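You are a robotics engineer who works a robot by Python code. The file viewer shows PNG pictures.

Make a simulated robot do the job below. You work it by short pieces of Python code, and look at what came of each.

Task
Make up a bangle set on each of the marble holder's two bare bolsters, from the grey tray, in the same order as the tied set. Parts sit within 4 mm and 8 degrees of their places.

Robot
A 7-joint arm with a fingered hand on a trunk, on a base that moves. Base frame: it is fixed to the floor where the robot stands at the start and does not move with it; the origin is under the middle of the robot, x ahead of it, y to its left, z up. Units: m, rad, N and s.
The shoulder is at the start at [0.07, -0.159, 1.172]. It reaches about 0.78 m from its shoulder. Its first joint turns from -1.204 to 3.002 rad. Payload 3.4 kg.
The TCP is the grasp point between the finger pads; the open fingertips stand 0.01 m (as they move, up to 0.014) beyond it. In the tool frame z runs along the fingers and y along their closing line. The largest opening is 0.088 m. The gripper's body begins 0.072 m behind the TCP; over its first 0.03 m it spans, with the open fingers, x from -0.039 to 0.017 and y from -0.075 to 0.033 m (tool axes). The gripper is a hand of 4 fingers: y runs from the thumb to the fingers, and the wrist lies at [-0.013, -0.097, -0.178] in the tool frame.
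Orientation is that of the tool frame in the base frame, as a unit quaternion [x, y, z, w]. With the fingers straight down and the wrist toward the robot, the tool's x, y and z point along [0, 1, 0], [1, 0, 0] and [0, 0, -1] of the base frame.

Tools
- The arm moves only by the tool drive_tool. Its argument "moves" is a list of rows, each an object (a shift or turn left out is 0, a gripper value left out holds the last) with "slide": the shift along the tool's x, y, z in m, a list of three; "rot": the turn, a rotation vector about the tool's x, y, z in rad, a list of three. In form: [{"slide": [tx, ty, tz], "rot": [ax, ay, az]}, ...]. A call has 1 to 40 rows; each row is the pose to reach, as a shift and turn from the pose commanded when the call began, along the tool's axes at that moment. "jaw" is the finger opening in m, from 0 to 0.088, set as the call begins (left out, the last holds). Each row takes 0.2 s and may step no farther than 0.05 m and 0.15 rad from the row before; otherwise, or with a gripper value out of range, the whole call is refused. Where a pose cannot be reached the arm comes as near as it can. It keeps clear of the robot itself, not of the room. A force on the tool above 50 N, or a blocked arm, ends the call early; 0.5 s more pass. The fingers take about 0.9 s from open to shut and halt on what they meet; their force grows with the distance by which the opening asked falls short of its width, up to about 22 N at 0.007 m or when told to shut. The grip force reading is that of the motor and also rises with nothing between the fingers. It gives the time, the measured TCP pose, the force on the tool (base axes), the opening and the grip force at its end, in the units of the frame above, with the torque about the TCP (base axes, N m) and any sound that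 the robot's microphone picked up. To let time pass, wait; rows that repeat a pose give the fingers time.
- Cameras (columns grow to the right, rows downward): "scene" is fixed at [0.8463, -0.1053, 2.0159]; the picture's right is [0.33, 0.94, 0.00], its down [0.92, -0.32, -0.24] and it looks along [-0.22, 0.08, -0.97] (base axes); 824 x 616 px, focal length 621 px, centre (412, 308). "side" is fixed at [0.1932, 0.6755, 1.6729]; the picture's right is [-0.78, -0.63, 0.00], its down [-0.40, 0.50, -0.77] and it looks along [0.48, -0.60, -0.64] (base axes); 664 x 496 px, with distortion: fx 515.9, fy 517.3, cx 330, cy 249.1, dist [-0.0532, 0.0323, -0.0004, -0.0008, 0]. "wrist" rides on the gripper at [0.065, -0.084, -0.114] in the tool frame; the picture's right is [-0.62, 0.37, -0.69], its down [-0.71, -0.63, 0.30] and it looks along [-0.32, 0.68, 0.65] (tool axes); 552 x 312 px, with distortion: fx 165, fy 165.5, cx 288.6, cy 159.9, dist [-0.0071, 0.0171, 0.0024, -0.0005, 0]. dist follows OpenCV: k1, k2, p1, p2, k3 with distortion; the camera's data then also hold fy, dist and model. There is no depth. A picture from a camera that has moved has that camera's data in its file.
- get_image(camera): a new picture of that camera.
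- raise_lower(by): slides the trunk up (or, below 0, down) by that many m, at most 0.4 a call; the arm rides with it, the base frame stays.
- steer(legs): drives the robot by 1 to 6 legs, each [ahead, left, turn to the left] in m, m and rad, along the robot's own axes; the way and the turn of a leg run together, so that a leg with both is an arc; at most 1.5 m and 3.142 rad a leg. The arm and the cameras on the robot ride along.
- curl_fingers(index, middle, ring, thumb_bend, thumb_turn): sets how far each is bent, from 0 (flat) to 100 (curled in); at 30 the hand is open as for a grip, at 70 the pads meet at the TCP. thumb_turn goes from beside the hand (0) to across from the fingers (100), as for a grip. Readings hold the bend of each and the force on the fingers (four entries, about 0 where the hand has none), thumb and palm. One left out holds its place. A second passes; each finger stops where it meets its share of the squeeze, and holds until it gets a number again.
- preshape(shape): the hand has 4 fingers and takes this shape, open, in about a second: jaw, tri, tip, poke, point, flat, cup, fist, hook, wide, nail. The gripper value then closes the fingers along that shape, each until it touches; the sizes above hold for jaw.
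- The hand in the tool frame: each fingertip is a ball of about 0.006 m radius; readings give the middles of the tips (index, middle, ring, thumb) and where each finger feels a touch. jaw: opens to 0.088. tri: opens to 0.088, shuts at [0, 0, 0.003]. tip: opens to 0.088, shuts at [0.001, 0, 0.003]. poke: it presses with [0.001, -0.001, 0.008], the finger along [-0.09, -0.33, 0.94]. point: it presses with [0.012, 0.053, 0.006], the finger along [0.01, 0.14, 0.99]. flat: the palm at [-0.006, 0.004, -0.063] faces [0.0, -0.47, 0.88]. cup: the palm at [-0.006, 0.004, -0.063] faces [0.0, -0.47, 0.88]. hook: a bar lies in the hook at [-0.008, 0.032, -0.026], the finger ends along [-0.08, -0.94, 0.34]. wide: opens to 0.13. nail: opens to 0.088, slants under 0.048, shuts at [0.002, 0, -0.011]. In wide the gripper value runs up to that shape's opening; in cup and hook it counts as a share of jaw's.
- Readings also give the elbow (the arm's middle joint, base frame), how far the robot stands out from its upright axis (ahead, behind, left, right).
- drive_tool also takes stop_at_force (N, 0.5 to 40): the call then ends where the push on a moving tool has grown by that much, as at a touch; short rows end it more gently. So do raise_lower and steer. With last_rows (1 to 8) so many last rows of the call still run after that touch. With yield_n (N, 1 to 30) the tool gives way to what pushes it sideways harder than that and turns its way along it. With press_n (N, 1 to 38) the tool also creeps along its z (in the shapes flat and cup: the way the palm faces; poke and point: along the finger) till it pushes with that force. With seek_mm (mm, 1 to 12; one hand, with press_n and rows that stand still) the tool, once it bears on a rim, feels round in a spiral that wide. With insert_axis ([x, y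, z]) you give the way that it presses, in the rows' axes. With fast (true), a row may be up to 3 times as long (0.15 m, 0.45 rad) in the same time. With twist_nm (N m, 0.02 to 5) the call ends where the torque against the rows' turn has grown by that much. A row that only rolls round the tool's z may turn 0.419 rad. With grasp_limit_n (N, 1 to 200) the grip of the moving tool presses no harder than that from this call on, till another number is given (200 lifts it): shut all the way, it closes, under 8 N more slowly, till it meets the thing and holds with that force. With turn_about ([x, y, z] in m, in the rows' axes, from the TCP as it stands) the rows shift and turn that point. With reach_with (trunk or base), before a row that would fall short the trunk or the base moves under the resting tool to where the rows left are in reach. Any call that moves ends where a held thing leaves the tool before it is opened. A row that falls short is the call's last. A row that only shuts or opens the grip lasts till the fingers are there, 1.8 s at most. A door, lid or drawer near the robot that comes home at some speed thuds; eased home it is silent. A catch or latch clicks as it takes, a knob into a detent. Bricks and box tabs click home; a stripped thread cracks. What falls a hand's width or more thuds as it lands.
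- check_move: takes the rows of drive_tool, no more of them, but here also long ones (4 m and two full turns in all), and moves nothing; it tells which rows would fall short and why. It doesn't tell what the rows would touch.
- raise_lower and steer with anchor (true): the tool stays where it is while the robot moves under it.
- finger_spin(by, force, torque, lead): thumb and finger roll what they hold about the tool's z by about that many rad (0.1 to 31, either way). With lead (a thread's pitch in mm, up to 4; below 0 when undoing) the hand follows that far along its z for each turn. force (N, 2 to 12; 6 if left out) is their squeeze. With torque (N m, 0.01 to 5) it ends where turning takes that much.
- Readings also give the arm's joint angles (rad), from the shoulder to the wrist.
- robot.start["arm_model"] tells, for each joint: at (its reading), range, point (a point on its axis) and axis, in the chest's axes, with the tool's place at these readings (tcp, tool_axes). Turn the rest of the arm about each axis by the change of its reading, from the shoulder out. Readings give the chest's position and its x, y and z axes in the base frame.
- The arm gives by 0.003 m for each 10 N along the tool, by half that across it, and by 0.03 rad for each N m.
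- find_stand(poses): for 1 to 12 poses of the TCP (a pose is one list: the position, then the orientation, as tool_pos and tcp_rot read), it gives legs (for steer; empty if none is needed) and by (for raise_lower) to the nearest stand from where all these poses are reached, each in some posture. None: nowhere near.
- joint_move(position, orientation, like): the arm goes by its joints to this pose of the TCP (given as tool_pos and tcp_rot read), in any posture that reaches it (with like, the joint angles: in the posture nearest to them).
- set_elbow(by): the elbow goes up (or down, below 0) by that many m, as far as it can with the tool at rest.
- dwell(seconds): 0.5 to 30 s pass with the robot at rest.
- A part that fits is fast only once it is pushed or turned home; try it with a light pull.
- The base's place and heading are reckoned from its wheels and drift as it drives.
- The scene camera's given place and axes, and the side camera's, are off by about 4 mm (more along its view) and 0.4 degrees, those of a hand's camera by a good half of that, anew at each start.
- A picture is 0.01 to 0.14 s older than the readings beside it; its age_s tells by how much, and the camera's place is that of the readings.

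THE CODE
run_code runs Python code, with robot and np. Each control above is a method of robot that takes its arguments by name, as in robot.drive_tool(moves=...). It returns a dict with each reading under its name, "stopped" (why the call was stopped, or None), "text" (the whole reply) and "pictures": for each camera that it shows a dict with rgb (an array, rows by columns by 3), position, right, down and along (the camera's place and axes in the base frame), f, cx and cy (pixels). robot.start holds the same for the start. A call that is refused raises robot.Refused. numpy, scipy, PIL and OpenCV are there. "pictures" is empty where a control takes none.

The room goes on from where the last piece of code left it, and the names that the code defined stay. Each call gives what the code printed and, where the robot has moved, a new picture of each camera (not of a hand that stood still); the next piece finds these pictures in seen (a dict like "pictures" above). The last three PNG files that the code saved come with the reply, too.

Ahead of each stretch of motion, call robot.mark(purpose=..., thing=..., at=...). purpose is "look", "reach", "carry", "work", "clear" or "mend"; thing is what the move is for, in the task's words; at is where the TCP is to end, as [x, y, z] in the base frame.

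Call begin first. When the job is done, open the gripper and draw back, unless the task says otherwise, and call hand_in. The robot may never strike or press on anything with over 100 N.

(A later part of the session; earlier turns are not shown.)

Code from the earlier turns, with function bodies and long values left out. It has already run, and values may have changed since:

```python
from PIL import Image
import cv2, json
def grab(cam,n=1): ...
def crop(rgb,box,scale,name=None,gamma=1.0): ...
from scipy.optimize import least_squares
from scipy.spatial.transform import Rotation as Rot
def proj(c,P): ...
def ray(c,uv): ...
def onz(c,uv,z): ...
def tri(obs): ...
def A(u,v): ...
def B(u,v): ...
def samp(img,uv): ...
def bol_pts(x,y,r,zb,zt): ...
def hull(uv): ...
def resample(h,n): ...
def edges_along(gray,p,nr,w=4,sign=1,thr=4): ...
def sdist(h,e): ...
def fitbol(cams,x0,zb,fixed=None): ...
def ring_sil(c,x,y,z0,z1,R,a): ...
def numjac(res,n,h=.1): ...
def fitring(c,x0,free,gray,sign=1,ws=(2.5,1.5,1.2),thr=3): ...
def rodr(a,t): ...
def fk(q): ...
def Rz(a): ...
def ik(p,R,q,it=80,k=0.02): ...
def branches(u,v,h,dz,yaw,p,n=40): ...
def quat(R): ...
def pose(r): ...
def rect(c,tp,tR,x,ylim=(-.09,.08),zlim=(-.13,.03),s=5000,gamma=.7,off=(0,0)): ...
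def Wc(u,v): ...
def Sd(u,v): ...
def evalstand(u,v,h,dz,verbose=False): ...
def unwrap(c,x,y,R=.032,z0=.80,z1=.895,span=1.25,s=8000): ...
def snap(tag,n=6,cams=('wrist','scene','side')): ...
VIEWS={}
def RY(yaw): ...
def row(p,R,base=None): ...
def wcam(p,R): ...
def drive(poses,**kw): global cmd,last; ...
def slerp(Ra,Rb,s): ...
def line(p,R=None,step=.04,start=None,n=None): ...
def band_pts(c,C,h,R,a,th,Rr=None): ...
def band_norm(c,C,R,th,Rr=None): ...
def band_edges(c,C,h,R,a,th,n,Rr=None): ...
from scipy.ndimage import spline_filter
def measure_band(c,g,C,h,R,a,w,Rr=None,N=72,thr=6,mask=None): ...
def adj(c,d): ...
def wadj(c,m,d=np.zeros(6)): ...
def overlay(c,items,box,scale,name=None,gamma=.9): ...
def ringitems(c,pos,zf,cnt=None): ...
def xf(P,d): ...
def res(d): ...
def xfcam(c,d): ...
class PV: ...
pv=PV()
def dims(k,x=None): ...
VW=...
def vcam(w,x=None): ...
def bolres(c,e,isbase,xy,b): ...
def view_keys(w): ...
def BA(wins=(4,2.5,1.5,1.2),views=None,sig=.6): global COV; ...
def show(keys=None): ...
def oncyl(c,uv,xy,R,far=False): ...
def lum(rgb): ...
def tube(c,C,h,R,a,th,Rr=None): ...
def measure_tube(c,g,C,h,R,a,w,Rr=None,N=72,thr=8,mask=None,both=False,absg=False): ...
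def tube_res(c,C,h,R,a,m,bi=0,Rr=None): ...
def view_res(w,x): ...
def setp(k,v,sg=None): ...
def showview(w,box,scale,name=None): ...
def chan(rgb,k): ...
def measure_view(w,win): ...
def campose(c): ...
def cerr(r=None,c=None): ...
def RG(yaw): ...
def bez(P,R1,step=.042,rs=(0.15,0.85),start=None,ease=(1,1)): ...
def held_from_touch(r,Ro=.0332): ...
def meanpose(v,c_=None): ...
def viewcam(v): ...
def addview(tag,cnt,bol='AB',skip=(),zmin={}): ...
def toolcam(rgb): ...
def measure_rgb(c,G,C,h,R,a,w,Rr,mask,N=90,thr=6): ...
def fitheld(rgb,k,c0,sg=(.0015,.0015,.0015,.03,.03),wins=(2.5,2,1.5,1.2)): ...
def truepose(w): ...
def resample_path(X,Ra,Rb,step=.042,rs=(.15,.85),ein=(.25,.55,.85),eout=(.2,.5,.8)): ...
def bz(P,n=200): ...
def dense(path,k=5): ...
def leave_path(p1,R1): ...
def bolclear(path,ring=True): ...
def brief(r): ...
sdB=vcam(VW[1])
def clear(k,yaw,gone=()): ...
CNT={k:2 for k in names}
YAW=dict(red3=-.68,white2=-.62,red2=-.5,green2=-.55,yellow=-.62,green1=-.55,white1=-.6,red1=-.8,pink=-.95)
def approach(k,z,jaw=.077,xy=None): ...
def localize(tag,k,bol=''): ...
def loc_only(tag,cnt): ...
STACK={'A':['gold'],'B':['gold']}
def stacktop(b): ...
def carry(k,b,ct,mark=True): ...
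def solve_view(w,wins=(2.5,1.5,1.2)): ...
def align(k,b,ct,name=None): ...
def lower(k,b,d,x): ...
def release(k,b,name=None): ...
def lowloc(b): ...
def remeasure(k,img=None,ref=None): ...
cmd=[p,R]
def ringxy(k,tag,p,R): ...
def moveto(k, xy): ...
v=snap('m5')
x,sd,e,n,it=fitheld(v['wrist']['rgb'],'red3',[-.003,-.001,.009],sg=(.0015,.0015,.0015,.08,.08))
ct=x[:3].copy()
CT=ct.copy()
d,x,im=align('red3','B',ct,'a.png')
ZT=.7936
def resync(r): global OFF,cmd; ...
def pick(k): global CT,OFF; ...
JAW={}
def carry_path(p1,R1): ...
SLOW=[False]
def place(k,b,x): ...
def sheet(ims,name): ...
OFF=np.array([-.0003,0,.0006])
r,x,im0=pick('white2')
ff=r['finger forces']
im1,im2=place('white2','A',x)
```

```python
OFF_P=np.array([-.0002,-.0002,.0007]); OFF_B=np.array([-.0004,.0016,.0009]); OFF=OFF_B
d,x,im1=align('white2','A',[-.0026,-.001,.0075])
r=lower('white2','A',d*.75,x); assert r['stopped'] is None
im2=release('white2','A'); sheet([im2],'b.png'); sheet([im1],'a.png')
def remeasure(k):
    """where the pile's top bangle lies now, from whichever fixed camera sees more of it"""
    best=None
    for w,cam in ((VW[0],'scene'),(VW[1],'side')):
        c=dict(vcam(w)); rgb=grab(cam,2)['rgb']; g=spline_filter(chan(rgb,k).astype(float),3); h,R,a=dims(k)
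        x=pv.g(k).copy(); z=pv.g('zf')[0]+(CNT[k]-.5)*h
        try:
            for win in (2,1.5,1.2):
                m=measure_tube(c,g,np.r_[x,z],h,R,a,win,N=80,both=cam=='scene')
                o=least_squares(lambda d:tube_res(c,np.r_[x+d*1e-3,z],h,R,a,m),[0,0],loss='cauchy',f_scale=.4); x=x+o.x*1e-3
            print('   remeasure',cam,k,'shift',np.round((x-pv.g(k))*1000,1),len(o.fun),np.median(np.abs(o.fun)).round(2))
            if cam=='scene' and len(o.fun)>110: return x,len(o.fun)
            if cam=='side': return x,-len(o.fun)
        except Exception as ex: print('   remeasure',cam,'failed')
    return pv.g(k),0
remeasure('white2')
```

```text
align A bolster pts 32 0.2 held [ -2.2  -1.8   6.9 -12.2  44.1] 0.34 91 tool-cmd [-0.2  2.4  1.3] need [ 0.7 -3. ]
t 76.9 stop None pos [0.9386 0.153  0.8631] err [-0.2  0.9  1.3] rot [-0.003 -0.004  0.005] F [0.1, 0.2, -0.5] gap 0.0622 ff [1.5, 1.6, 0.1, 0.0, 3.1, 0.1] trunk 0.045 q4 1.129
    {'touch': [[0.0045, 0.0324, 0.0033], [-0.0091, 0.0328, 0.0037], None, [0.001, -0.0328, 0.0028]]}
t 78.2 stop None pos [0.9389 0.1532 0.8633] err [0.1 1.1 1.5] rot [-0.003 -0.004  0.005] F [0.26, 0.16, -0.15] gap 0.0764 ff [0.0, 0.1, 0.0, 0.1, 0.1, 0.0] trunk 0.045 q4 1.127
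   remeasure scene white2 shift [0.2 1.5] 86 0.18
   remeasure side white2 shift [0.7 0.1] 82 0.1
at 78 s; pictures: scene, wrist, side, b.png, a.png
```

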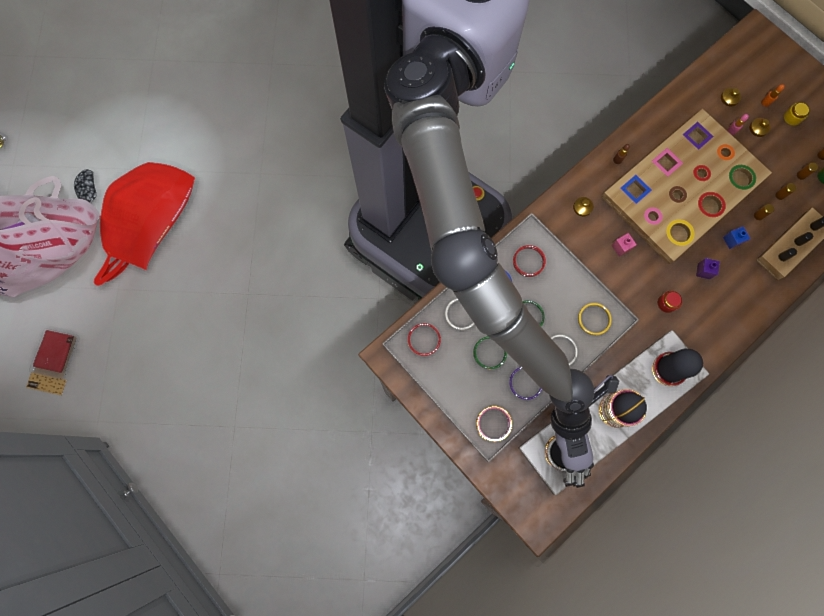

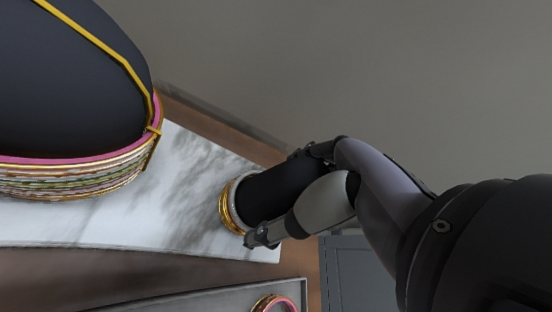

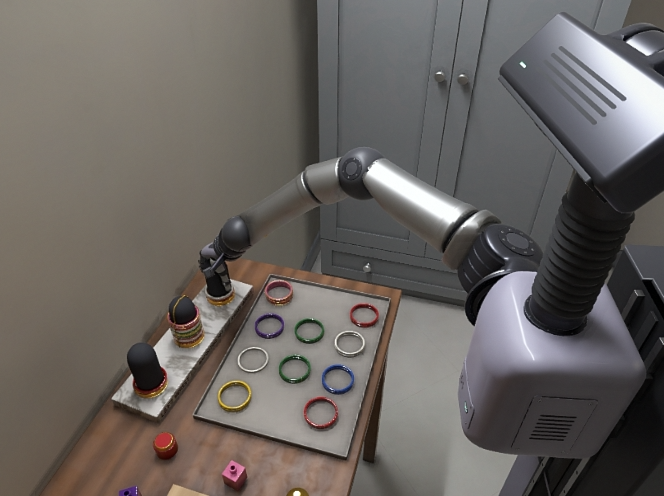

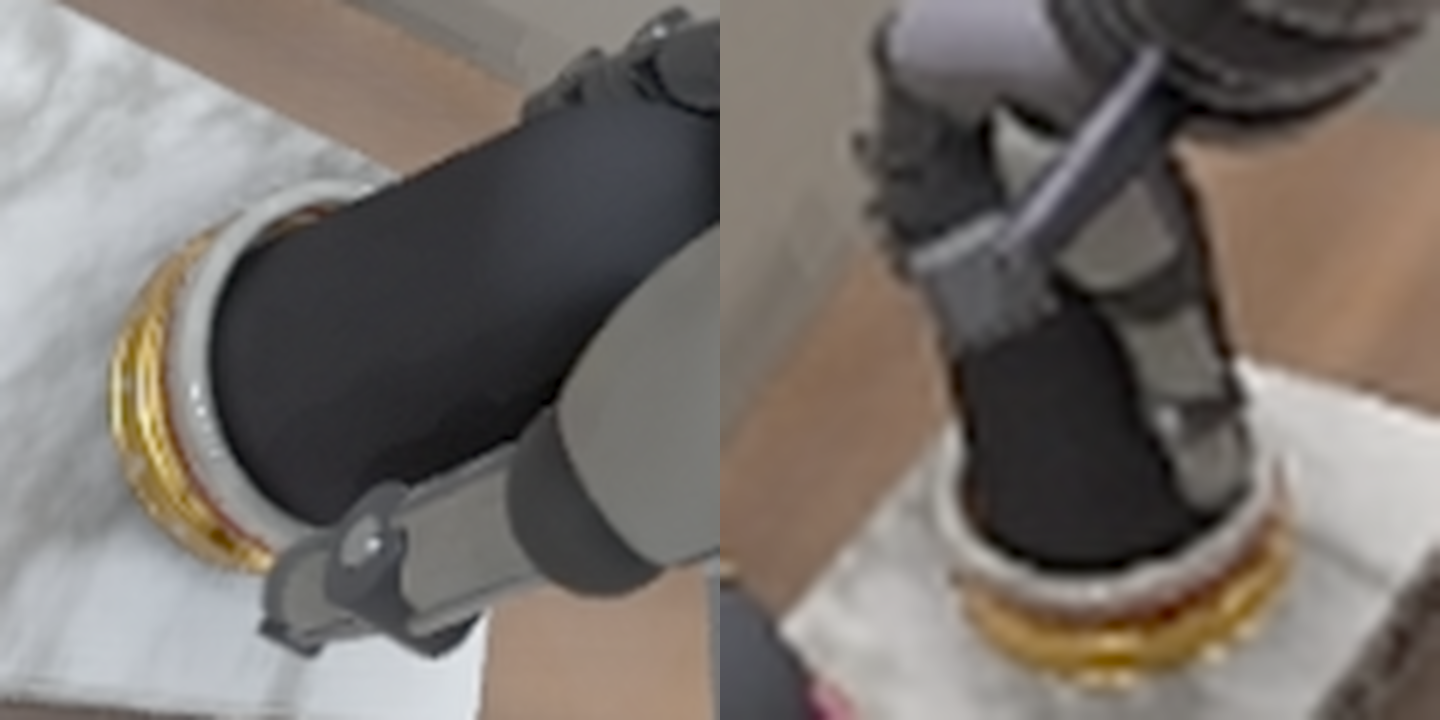

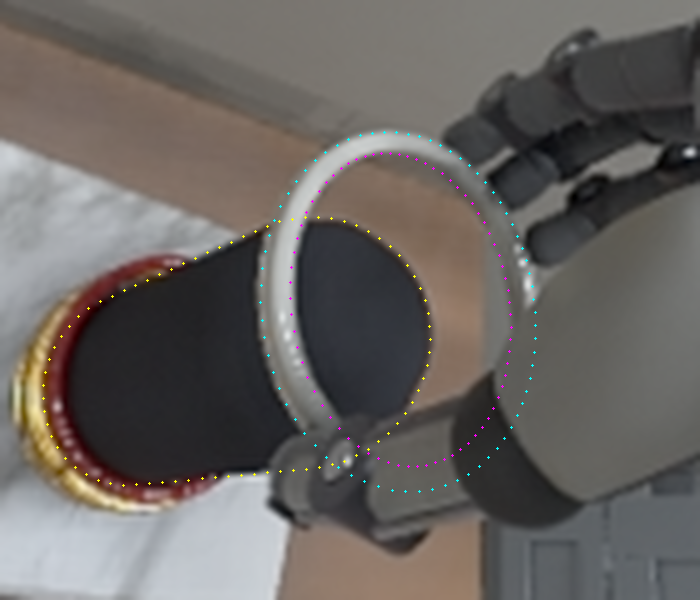

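```python
_fit=fitheld
def fitheld(rgb,k,c0,sg=(.001,.001,.0007,.015,.015),wins=(2.5,2,1.5,1.2)): return _fit(rgb,k,c0,sg,wins)
def place(k,b,x):
    global OFF
    OFF=OFF_B; SLOW[0]=CNT[k]==1; ct=.5*(x[:3]+CT)
    r=carry(k,b,ct); assert r['stopped'] is None
    CNT[k]-=1
    d,x,im1=align(k,b,x[:3]); IM.append(im1); assert np.abs(d).max()<.0045 and r['finger forces'][4]>1.0 and np.abs(x[3:]).max()<.1
    r=lower(k,b,d*.7,x); assert r['stopped'] is None
    im2=release(k,b)
    if CNT[k]==1:
        xy,n=remeasure(k)
        if np.linalg.norm(xy-pv.g(k))>.002: print('!! lower bangle seems to have moved')
    return im1,im2
def cycle(k,b,name):
    global OFF,IM
    OFF=OFF_P; n_=CNT[k]; r,x,im0=pick(k); IM=[im0]
    ff=r['finger forces']; assert ff[4]>1.5 and ff[0]+ff[1]>1.2
    if n_==1 and dims(k)[0]<.008: assert r.get('mean force',r['contact_force'])[2]>.7,'tips not on the tray'
    im1,im2=place(k,b,x)
    sheet([cv2.resize(i,None,fx=.6,fy=.6,interpolation=cv2.INTER_AREA) for i in (im0,im1,im2)],name)
cycle('white2','B','a.png')
```

```text
t 81.6 stop None pos [0.7553 0.2314 0.7954] err [-0.9 -1.   1.5] rot [ 0.004 -0.006  0.003] F [0.4, -0.1, 0.0] gap 0.0757 ff [0.0, 0.1, 0.1, 0.1, 0.1, 0.1] trunk 0.045 q4 1.796
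loc Pwhite21 n 201 res 0.15 tool [0.7555 0.2322 0.7948] tool-cmd [-0.7 -0.2  0.9] ring in tool [-2.9 -0.9 11. ] sd [0.2 0.1 0.1]
ring white2 [0.7543 0.2302] shift [0.1 0.7] 46 0.13
   correction [ 0.6  0.6 -1.7]
t 82.8 stop None pos [0.7561 0.2334 0.7949] err [-0.6  0.5  2.7] rot [ 0.005 -0.003  0.003] F [-0.21, 0.34, 1.61] gap 0.0632 ff [2.1, 0.7, 0.0, 0.0, 4.9, 0.1] trunk 0.045 q4 1.785
    {'touch': [[0.0037, 0.0317, 0.0041], [-0.009, 0.0333, 0.0045], None, [0.0006, -0.038, 0.006]]}
   held [-3.  -1.6  9.5  0.7  5.6] 0.18 72 tips [[0.0051, 0.0359, 0.0029], [-0.0097, 0.0378, 0.0034], [-0.0235, 0.031, 0.0002], [-0.0008, -0.0386, 0.003]]
t 86.2 stop None pos [0.8615 0.413  0.934 ] err [-1.7  1.6 -0.1] rot [ 0.004 -0.     0.005] F [0.7, 0.0, 0.5] gap 0.0634 ff [1.7, 0.7, 0.1, 0.1, 2.8, 0.0] trunk 0.045 q4 0.96
    {'touch': [[0.004, 0.0324, 0.0047], [-0.0093, 0.0334, 0.0055], None, [0.0002, -0.0346, 0.0041]]}
align B bolster pts 33 0.14 held [ -2.8  -1.4   9.2 -23.   -5.5] 0.44 79 tool-cmd [-1.3  1.9 -0. ] need [ 0.8 -0.5]
t 88.2 stop stopped in row 7: the held thing left the tool; the commanded pose is now the measured one pos [0.8623 0.4129 0.8683] err [-1.5  1.9  6.5] rot [ 0.002 -0.001  0.005] F [0.0, 0.4, -0.8] gap 0.057 ff [0.0, 0.0, 0.1, 0.0, 0.3, 0.0] trunk 0.044 q4 0.845
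    {'touch': [None, None, None, [-0.0004, -0.0278, 0.002]], 'stopped in row 7': 'the held thing left the tool; the commanded pose is now the measured one'}
Traceback (most recent call last):
  File "code56", line 23, in <module>
    cycle('white2','B','a.png')
    ~~~~~^^^^^^^^^^^^^^^^^^^^^^
  File "code56", line 21, in cycle
    im1,im2=place(k,b,x)
            ~~~~~^^^^^^^
  File "code56", line 10, in place
    r=lower(k,b,d*.7,x); assert r['stopped'] is None
                                ^^^^^^^^^^^^^^^^^^^^
AssertionError
at 88 s; pictures: scene, wrist, side
```

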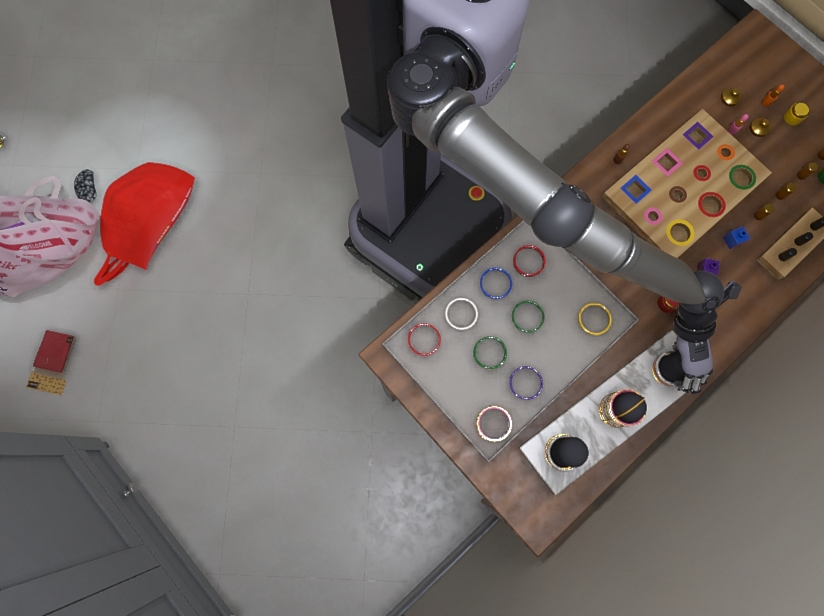

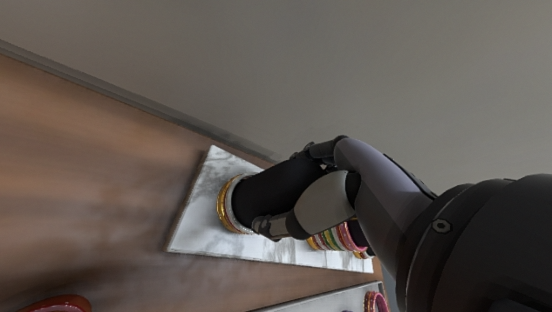

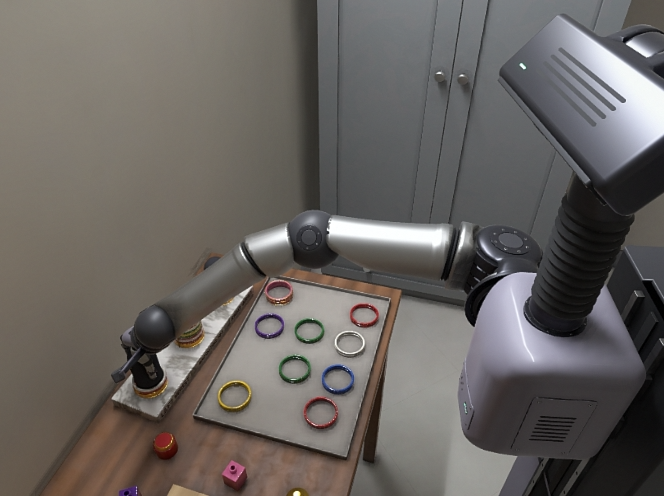

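```python
STACK['B'].append('white2'); print(list(VIEWS)[-14:])
Hs=[t for t in VIEWS if t.startswith('H')]; print(Hs)
box=(235,145,315,245)
def gridded(t):
    im=crop(VIEWS[t]['wrist']['rgb'],box,6,None,.6).copy()
    for i in range(0,im.shape[1],60): im[:,i]=(0,255,0)
    for i in range(0,im.shape[0],60): im[i]=(0,255,0)
    cv2.putText(im,t,(5,20),0,.7,(255,255,0),2); return im
sheet([gridded(t) for t in ('GPwhite21',Hs[-1],Hs[-2])],'a.png'); sheet([gridded(t) for t in ('m4','m5',Hs[1])],'b.png')
v=snap('slip'); u=proj(sdB,np.r_[pv.g('B'),.85])[0].astype(int)
sheet([crop(v['wrist']['rgb'],(200,140,320,260),6,None,.6),crop(v['side']['rgb'],(u[0]-30,u[1]-25,u[0]+30,u[1]+35),12,None,.7)],'c.png')
```

```text
['m2', 'm3', 'm4', 'm5', 'H3', 'R4', 'Pwhite22', 'GPwhite22', 'H5', 'H6', 'R7', 'Pwhite21', 'GPwhite21', 'H8']
['H1', 'H3', 'H5', 'H6', 'H8']
at 88 s; pictures: a.png, b.png, c.png
```

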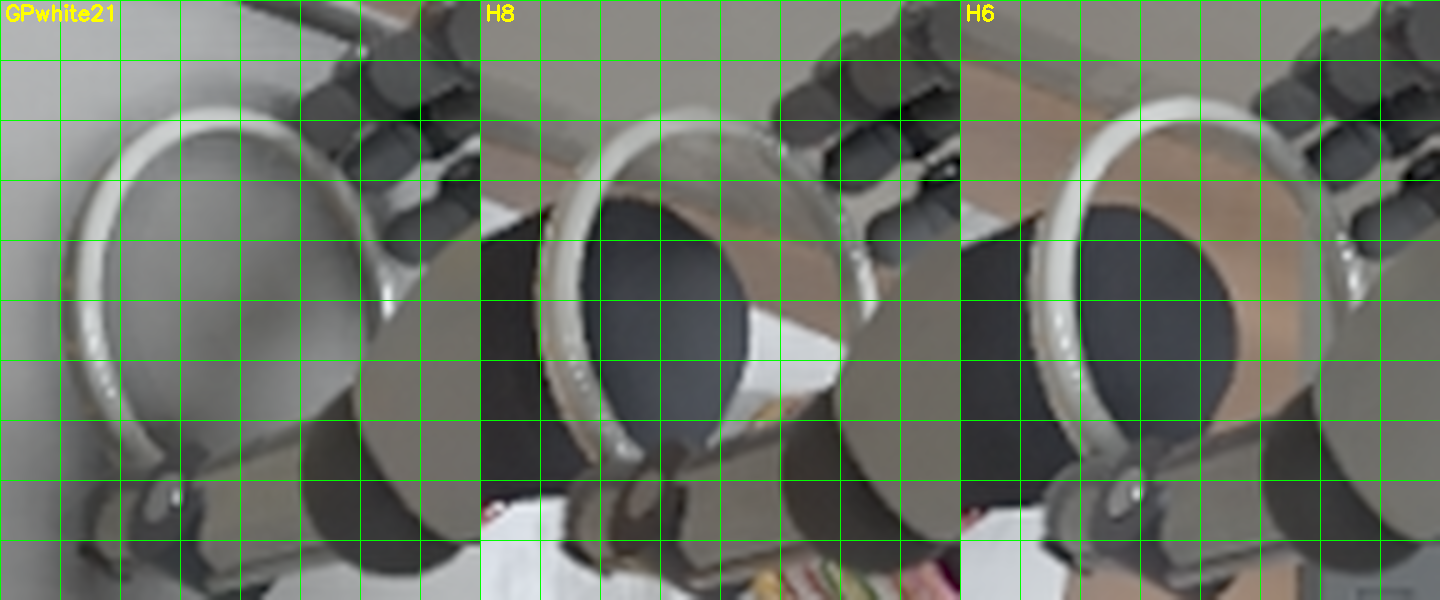

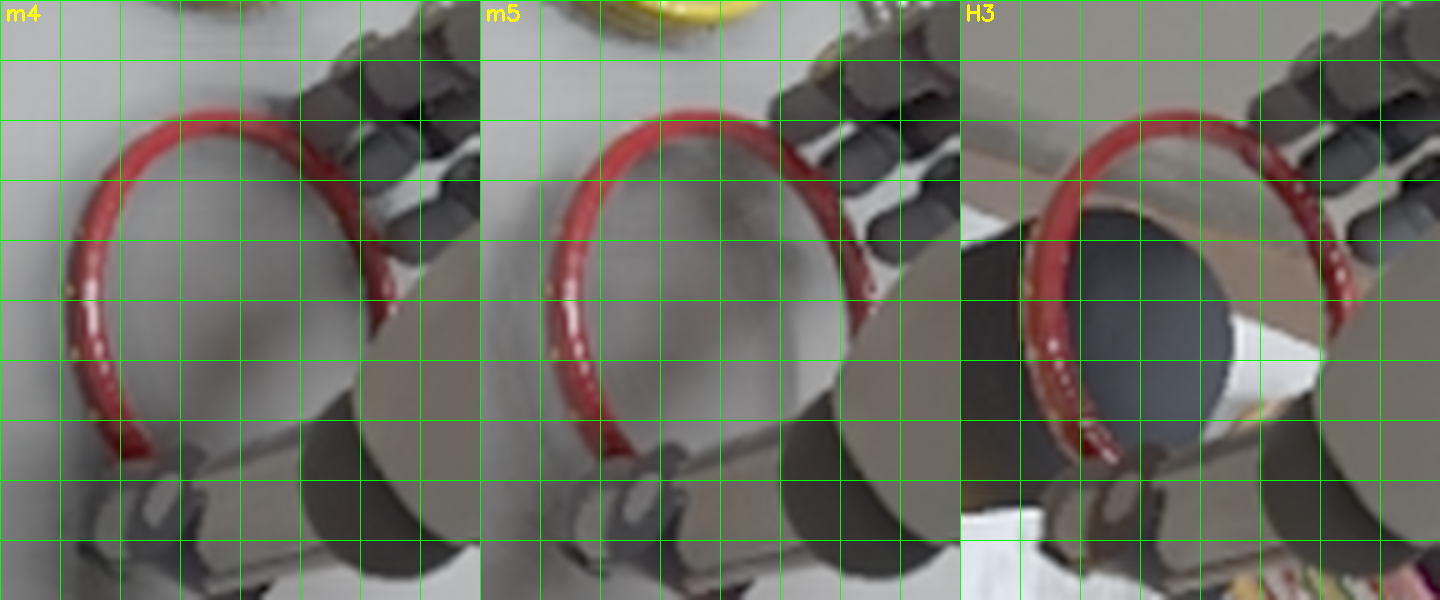

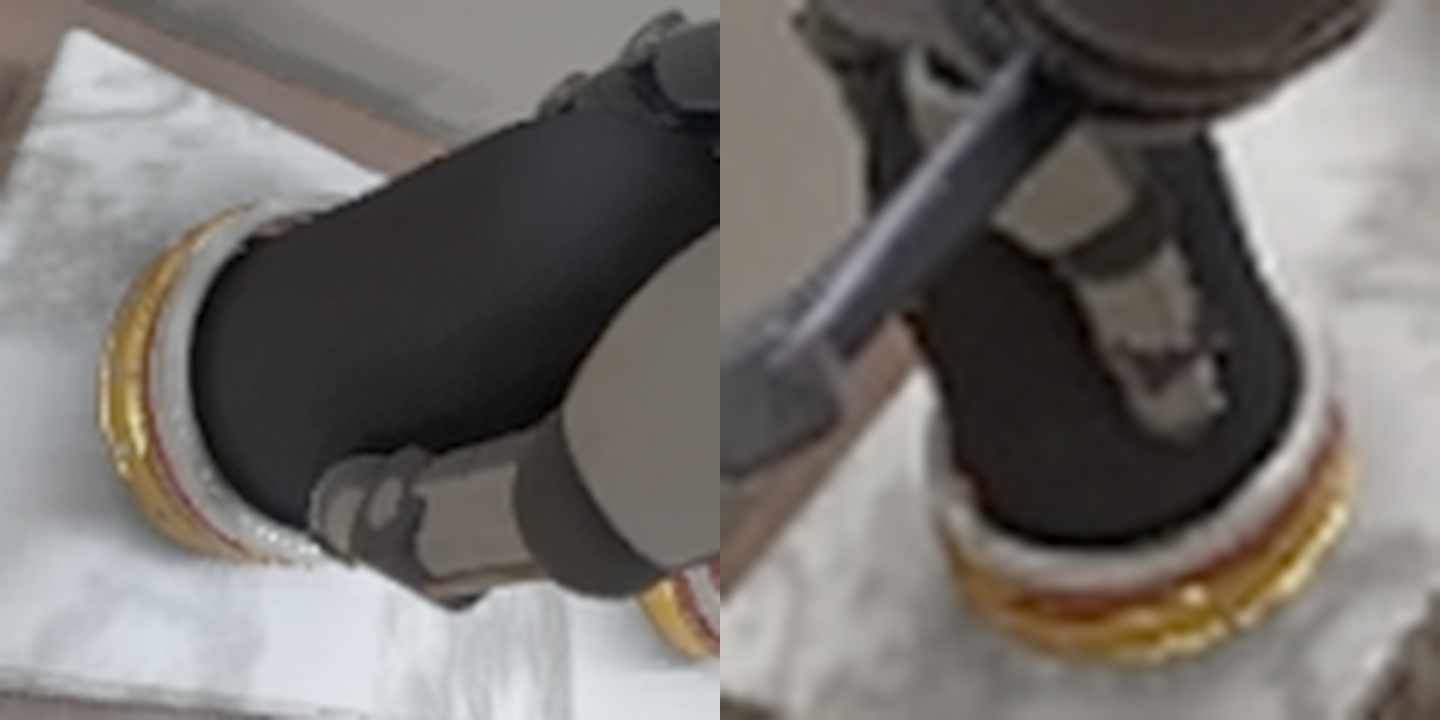

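```python
v=VIEWS['slip']; cmd=list(meanpose(v))
robot.mark(purpose='clear',thing='white bangle on the left-wrist bolster',at=[float(cmd[0][0]),float(cmd[0][1]),0.935])
r=drive([tuple(cmd)],jaw=.077)
TILT=Rot.from_rotvec(np.radians([-.55,.2,0])).as_matrix()
def pick(k):
    global CT,OFF
    n_=CNT[k]; h=dims(k)[0]; TAG='P%s%d_%d'%(k,n_,len(VIEWS)); low=h<.008 and n_==1
    if h<.008: z=ZT+.004 if n_==2 else ZT-.0009
    else: z=ZT+(.0095 if n_==2 else .0005)
    CT=np.array([-.003,-.0013,z-(pv.g('zf')[0]+(n_-.5)*h)])
    r=approach(k,z+(.002 if n_==1 else 0),jaw=JAW.get(k,.074 if low else .076)); assert r['stopped'] is None
    p,R,C=localize(TAG,k); w=VW[-1]
    if k!='pink': C[:2]=ringxy(k,TAG,p,R)
    want=C-R@CT; want[2]=z; d=want-p
    dr=Rot.from_matrix(R.T@RG(YAW[k])).as_rotvec(); dr[2]=0
    print('   correction',np.round(d*1000,1),'tilt',np.round(dr*1000,1)); assert np.abs(d).max()<.004
    d[:2]*=.8; Rn=cmd[1]@Rot.from_rotvec(dr*(.7 if low else 0)).as_matrix(); F=2 if low else 3
    if n_==2 and np.abs(d[:2]).max()<.0008 and abs(d[2])<.0006: r=drive([tuple(cmd)],jaw=.058,grasp_limit_n=F)
    else: r=drive([(cmd[0]+d,Rn)]*5,jaw=.058,grasp_limit_n=F)
    v=snap('G'+TAG,cams=('wrist',))
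    x,sd,e,n,it=fitheld(v['wrist']['rgb'],k,CT); print('   held',np.round(x*1000,1),round(e,2),n,'tips',r['fingertips'],r['finger_force'])
    im=overlay(v['wrist'],it,(215,135,335,255),5,None,.6)
    return r,x,im
cycle('red2','A','a.png')
```

```text
t 88.9 stop None pos [0.8625 0.4131 0.8684] err [-0.3  0.7 -0.5] rot [ 0.001 -0.002  0.001] F [-0.04, 0.19, 0.22] gap 0.0775 ff [0.0, 0.0, 0.0, 0.1, 0.1, 0.1] trunk 0.044 q4 0.845
t 93.3 stop None pos [0.5593 0.2448 0.7973] err [-0.8 -0.7  0.4] rot [ 0.003 -0.002  0.005] F [0.2, -0.3, -0.5] gap 0.0767 ff [0.0, 0.0, 0.0, 0.0, 0.0, 0.1] trunk 0.044 q4 2.318
loc Pred22_38 n 177 res 0.17 tool [0.5603 0.2448 0.7972] tool-cmd [ 0.2 -0.7  0.3] ring in tool [-2.5 -1.8  7.4] sd [0.2 0.2 0.2]
ring red2 [0.5584 0.2424] shift [ 0.  -0.1] 36 0.1
   correction [-0.4  0.5  0.4] tilt [ 1.  -0.5  0. ]
t 94.6 stop None pos [0.5594 0.2451 0.7972] err [-0.7 -0.4  0.3] rot [ 0.003 -0.002  0.005] F [0.07, 0.01, -0.24] gap 0.0624 ff [1.8, 0.6, 0.0, 0.0, 2.6, 0.0] trunk 0.044 q4 2.318
    {'touch': [[0.005, 0.0316, 0.0024], [-0.0093, 0.0314, 0.0032], None, [0.0004, -0.0341, 0.0018]]}
   held [-2.8 -1.8  7.9  0.7  3.9] 0.29 94 tips [[0.004, 0.0366, 0.0036], [-0.0093, 0.0367, 0.0032], [-0.0229, 0.0321, -0.0001], [-0.0009, -0.0392, 0.002]] 2.8
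t 98.4 stop None pos [0.9392 0.153  0.9319] err [ 0.2  0.2 -0.6] rot [-0.    -0.002 -0.004] F [0.8, -0.4, -0.2] gap 0.0645 ff [1.9, 0.4, 0.0, 0.0, 2.4, 0.1] trunk 0.044 q4 1.213
    {'touch': [[0.0056, 0.0326, 0.0032], [-0.0085, 0.0323, 0.0033], None, [0.0005, -0.0342, 0.0022]]}
align A bolster pts 34 0.17 held [ -2.4  -1.8   7.7 -18.6  14.4] 0.22 97 tool-cmd [ 0.9  0.5 -0.1] need [-1.   0.6]
t 100.2 stop None pos [0.9392 0.154  0.8615] err [ 0.9  0.8 -0.3] rot [-0.    -0.002 -0.004] F [0.2, 0.3, 0.0] gap 0.0648 ff [1.8, 0.5, 0.0, 0.0, 2.4, 0.1] trunk 0.044 q4 1.115
    {'touch': [[0.0043, 0.0321, 0.0026], [-0.0094, 0.0312, 0.0028], None, [-0.0007, -0.0333, 0.0029]]}
t 101.3 stop None pos [0.9392 0.154  0.8616] err [ 0.9  0.8 -0.2] rot [-0.    -0.002 -0.004] F [-0.02, 0.05, -0.01] gap 0.0766 ff [0.0, 0.0, 0.0, 0.1, 0.1, 0.0] trunk 0.044 q4 1.115
   remeasure scene red2 shift [ 0.6 -1.4] 134 0.1
at 101 s; pictures: scene, wrist, side, a.png
```

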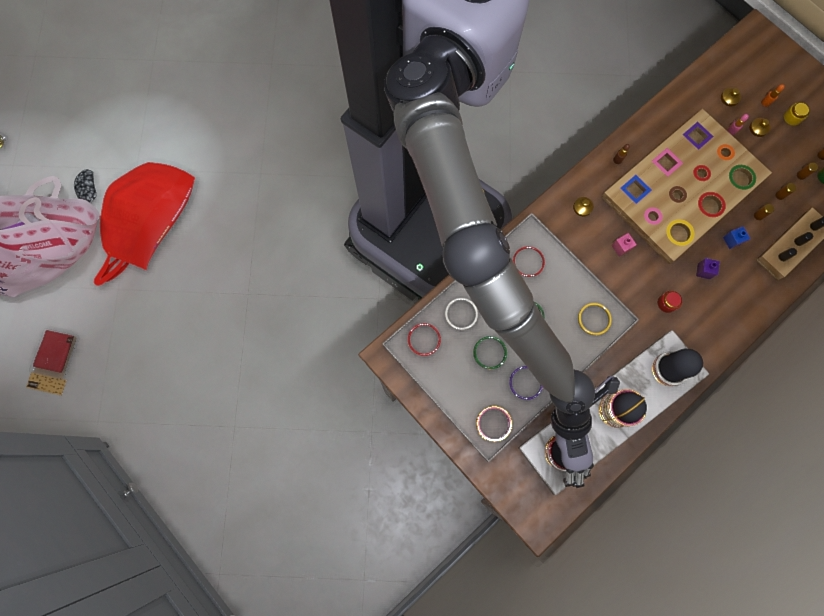

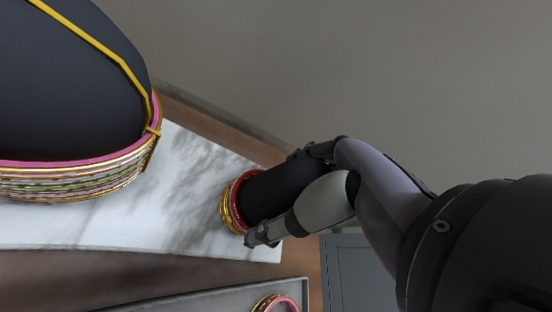

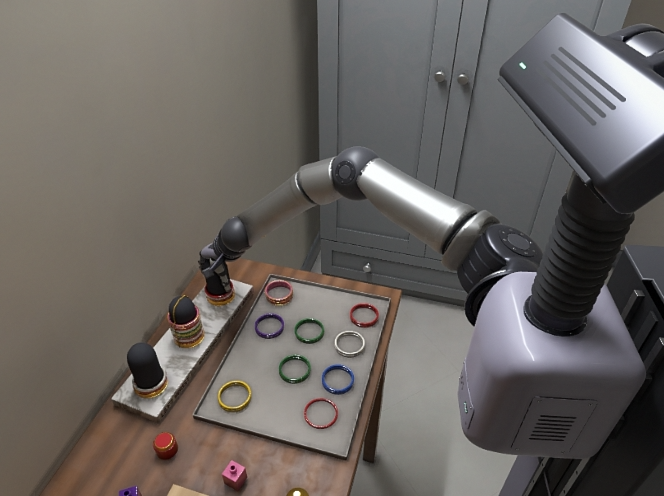

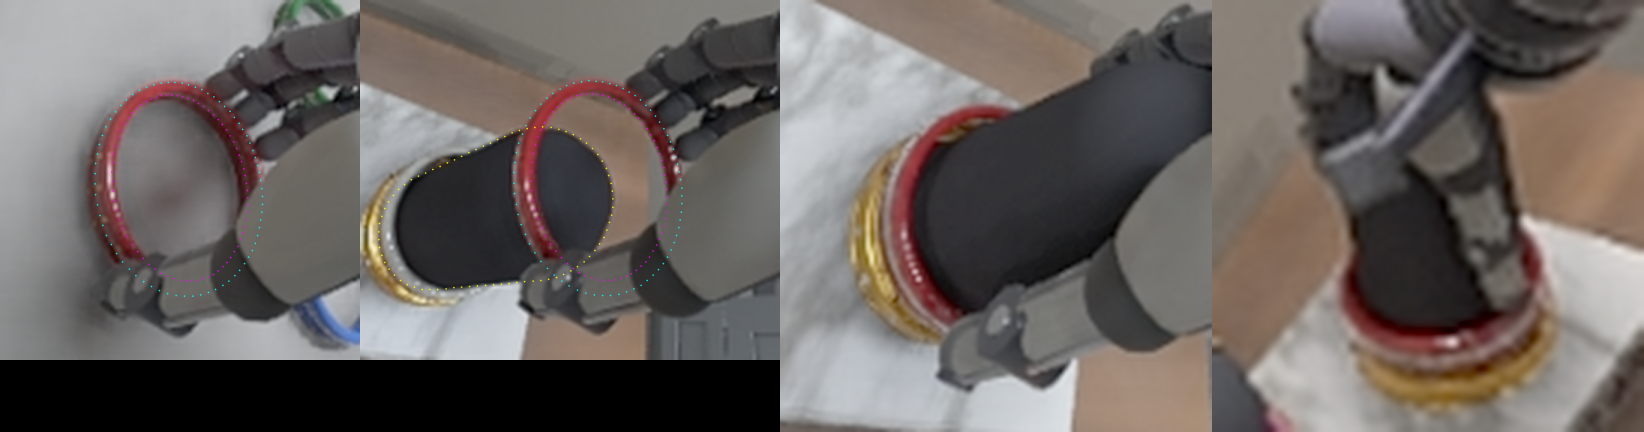

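```python
OFF_P=np.array([0,-.0006,.0003]); OFF_B=np.array([.0004,.0007,-.0001]); OFF=OFF_P
r,x,im0=pick('red2'); sheet([im0],'a.png')
```

```text
t 105.5 stop None pos [0.5593 0.2454 0.7946] err [-0.6 -0.5  0.2] rot [ 0.001 -0.003 -0.004] F [1.0, 0.9, -0.5] gap 0.0755 ff [0.1, 0.0, 0.0, 0.0, 0.1, 0.0] trunk 0.044 q4 2.311
loc Pred21_42 n 171 res 0.22 tool [0.5607 0.2457 0.795 ] tool-cmd [ 0.8 -0.2  0.6] ring in tool [-3.5 -2.1 11.2] sd [0.2 0.3 0.2]
ring red2 [0.559  0.2415] shift [ 0.6 -1. ] 40 0.13
   correction [-0.2 -1.4 -2.3] tilt [3.7 1.5 0. ]
t 106.9 stop None pos [0.5604 0.2445 0.7922] err [ 0.6 -0.3  0.1] rot [ 0.001 -0.004 -0.004] F [0.3, 0.02, 3.79] gap 0.0655 ff [0.8, 1.3, 0.0, 0.1, 5.0, 0.1] trunk 0.044 q4 2.307
    {'touch': [[0.0038, 0.0323, 0.004], [-0.0079, 0.0361, 0.0087], None, [0.0016, -0.0439, 0.008]]}
   held [-3.4 -2.7  9.2 -4.3  4.3] 0.18 96 tips [[0.005, 0.0361, 0.0028], [-0.0105, 0.0372, 0.0028], [-0.0231, 0.0307, -0.0002], [0.0002, -0.0401, 0.0031]] 1.3
at 107 s; pictures: scene, wrist, side, a.png
```

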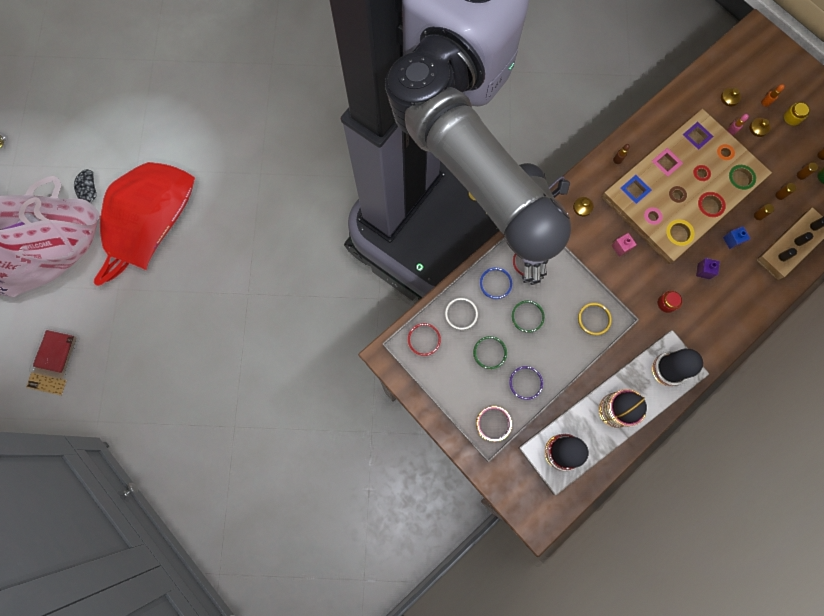

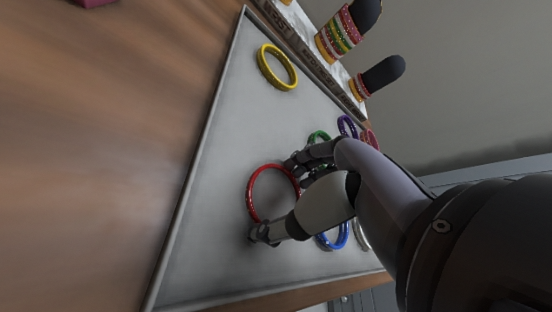

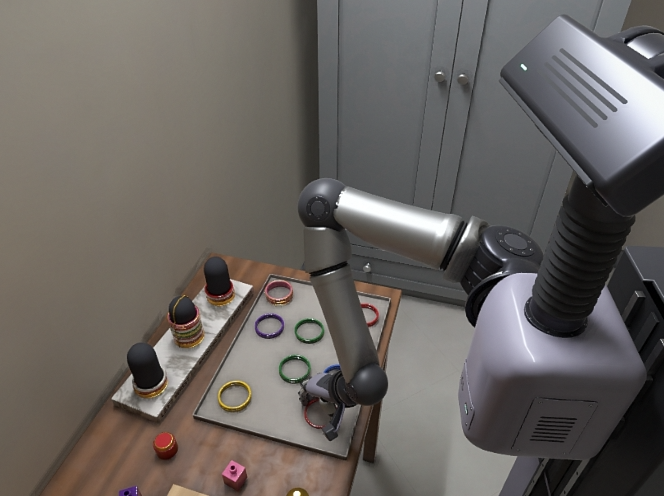

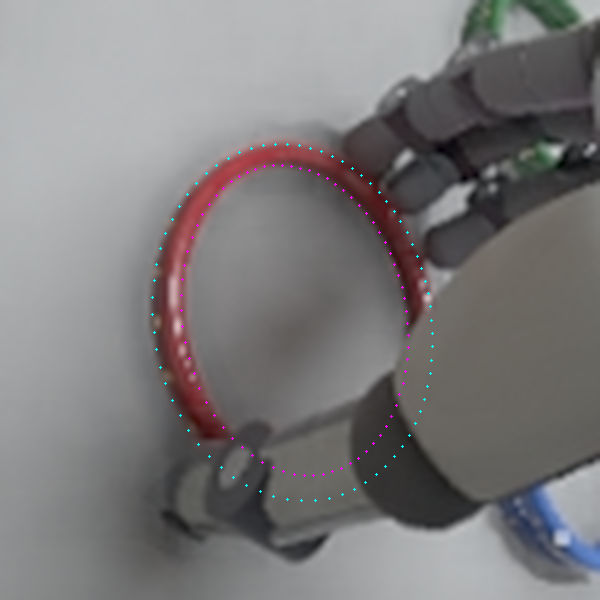

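```python
robot.mark(purpose='carry',thing='red bangle to the left-wrist bolster',at=[float(a) for a in np.r_[pv.g('B')+[.002,.004],.8625]])
r=drive([(cmd[0]+[0,0,d],cmd[1]) for d in (.0008,.0016,.004,.009,.013)]); print(r['fingertips'],r['finger_force'])
v=snap('m6',cams=('wrist',))
x,sd,e,n,it=fitheld(v['wrist']['rgb'],'red2',CT); print(x*1000,e,n)
sheet([gridded(t) for t in ([t for t in VIEWS if t.startswith('GPred21')][0],'m6','m5')],'a.png')
```

```text
t 108.3 stop None pos [0.5594 0.2444 0.8042] err [-0.4 -0.4 -0.9] rot [-0.002 -0.004 -0.004] F [0.3, 0.0, 0.7] gap 0.0657 ff [0.8, 0.5, 0.0, 0.0, 1.6, 0.1] trunk 0.044 q4 2.34
    {'touch': [[0.0042, 0.0326, 0.0027], [-0.0093, 0.0315, 0.0037], None, [-0.0001, -0.0341, 0.0028]]}
[[0.0055, 0.037, 0.0028], [-0.0096, 0.0356, 0.0028], [-0.0231, 0.0307, -0.0002], [0.0002, -0.0401, 0.0031]] 2.1
[-3.3948 -2.6039  9.2945 -4.5843 17.949 ] 0.20527399865937923 91
at 108 s; pictures: scene, wrist, side, a.png
```

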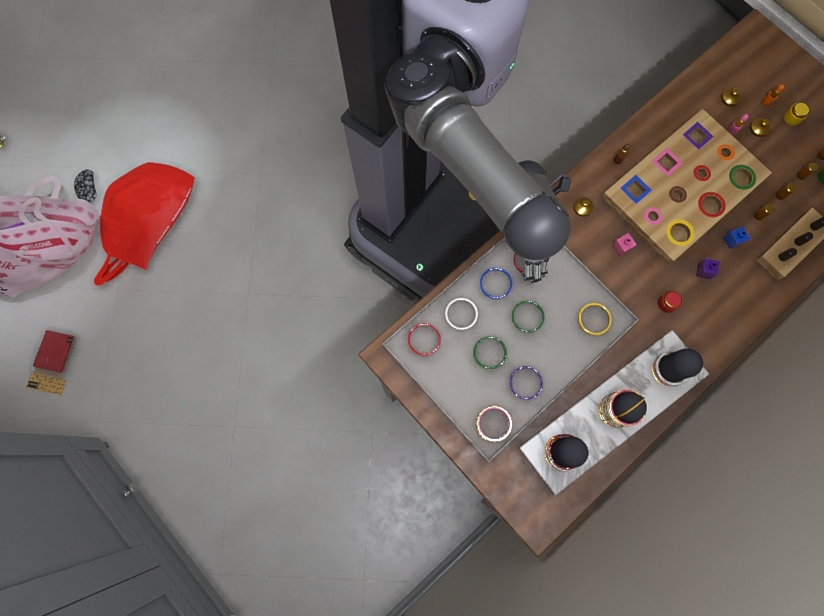

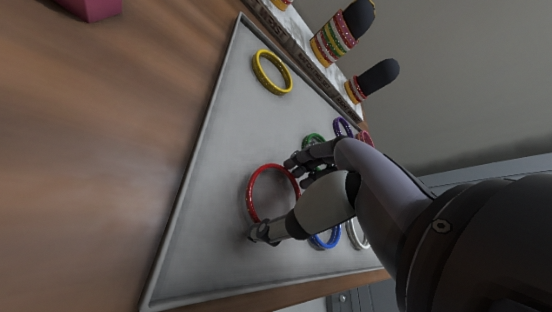

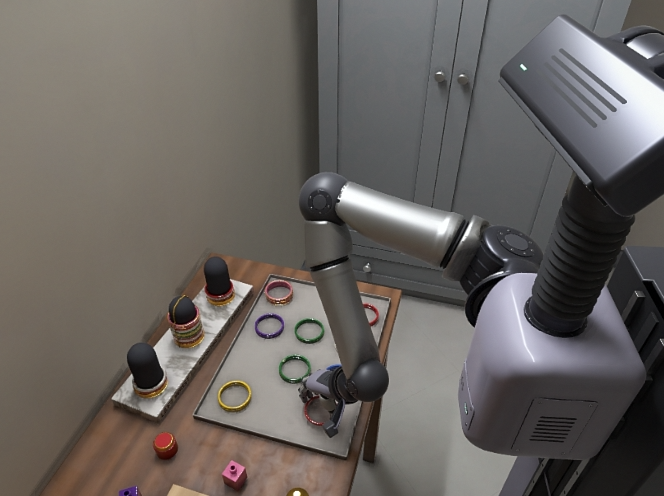

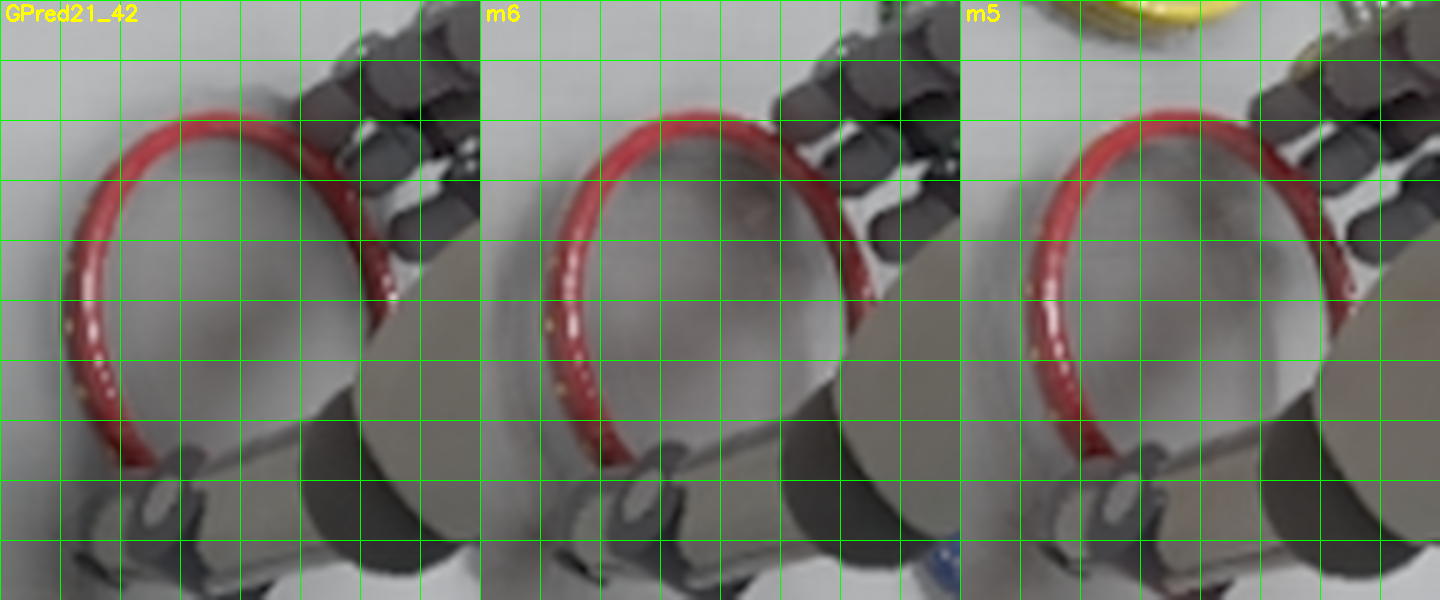

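```python
def place(k,b,x,lifted=False):
    global OFF
    OFF=OFF_B; SLOW[0]=CNT[k]==1 and not lifted; ct=.7*x[:3]+.3*CT
    r=carry(k,b,ct,mark=not lifted); assert r['stopped'] is None
    CNT[k]-=1
    d,x,im1=align(k,b,x[:3]); IM.append(im1); assert np.abs(d).max()<.0045 and r['finger forces'][4]>.7 and np.abs(x[3:]).max()<.1
    r=lower(k,b,d*.7,x); assert r['stopped'] is None
    im2=release(k,b)
    if CNT[k]==1:
        xy,n=remeasure(k)
        if np.linalg.norm(xy-pv.g(k))>.0025: print('!! lower bangle seems to have moved')
    return im1,im2
def carry_path(p1,R1):
    p0=cmd[0]; d=np.r_[p1[:2]-p0[:2],0]; L=np.linalg.norm(d); d/=L
    pre=[(p0+[0,0,z],cmd[1]) for z in ((.0008,.0018,.007) if SLOW[0] else (.004,))]; p0=pre[-1][0]; a=p0+[0,0,.012]
    X=np.vstack([bz([p0,a],10),bz([a,np.r_[p0[:2],.95],p1-d*.07+[0,0,.05],p1+[0,0,.03],p1])[1:]])
    return pre+resample_path(X,cmd[1],R1,step=.043,ein=(.3,.55,.8))
IM=[]; im1,im2=place('red2','B',x,lifted=True); sheet([im1,im2],'a.png')
Hs=[t for t in VIEWS if t.startswith('H')]; sheet([gridded(t) for t in ('m6',Hs[-1])],'b.png')
```

```text
t 112.4 stop None pos [0.8633 0.4129 0.9362] err [0.1 0.4 1.4] rot [-0.    -0.002 -0.004] F [0.0, 0.1, -0.7] gap 0.0656 ff [0.9, 0.4, 0.1, 0.0, 1.4, 0.1] trunk 0.044 q4 0.944
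    {'touch': [[0.0046, 0.0316, 0.0041], [-0.0099, 0.0305, 0.0041], None, [0.0001, -0.0339, 0.0041]]}
align B bolster pts 33 0.16 held [-3.1 -3.   9.3 -7.9 18.7] 0.28 96 tool-cmd [0.2 0.3 0.2] need [0.9 0.1]
t 114.3 stop None pos [0.8638 0.4128 0.8634] err [-0.   0.2  0.6] rot [-0.    -0.002 -0.004] F [-0.1, -0.6, -0.5] gap 0.0656 ff [0.8, 0.5, 0.1, 0.1, 1.3, 0.0] trunk 0.044 q4 0.796
    {'touch': [[0.0049, 0.0317, 0.0037], [-0.0093, 0.0315, 0.004], None, [0.001, -0.035, 0.0042]]}
t 115.3 stop None pos [0.8636 0.4131 0.8632] err [-0.2  0.5  0.4] rot [-0.    -0.002 -0.004] F [0.07, -0.03, 0.11] gap 0.078 ff [0.0, 0.0, 0.0, 0.0, 0.1, 0.0] trunk 0.044 q4 0.796
at 115 s; pictures: scene, wrist, side, b.png
```

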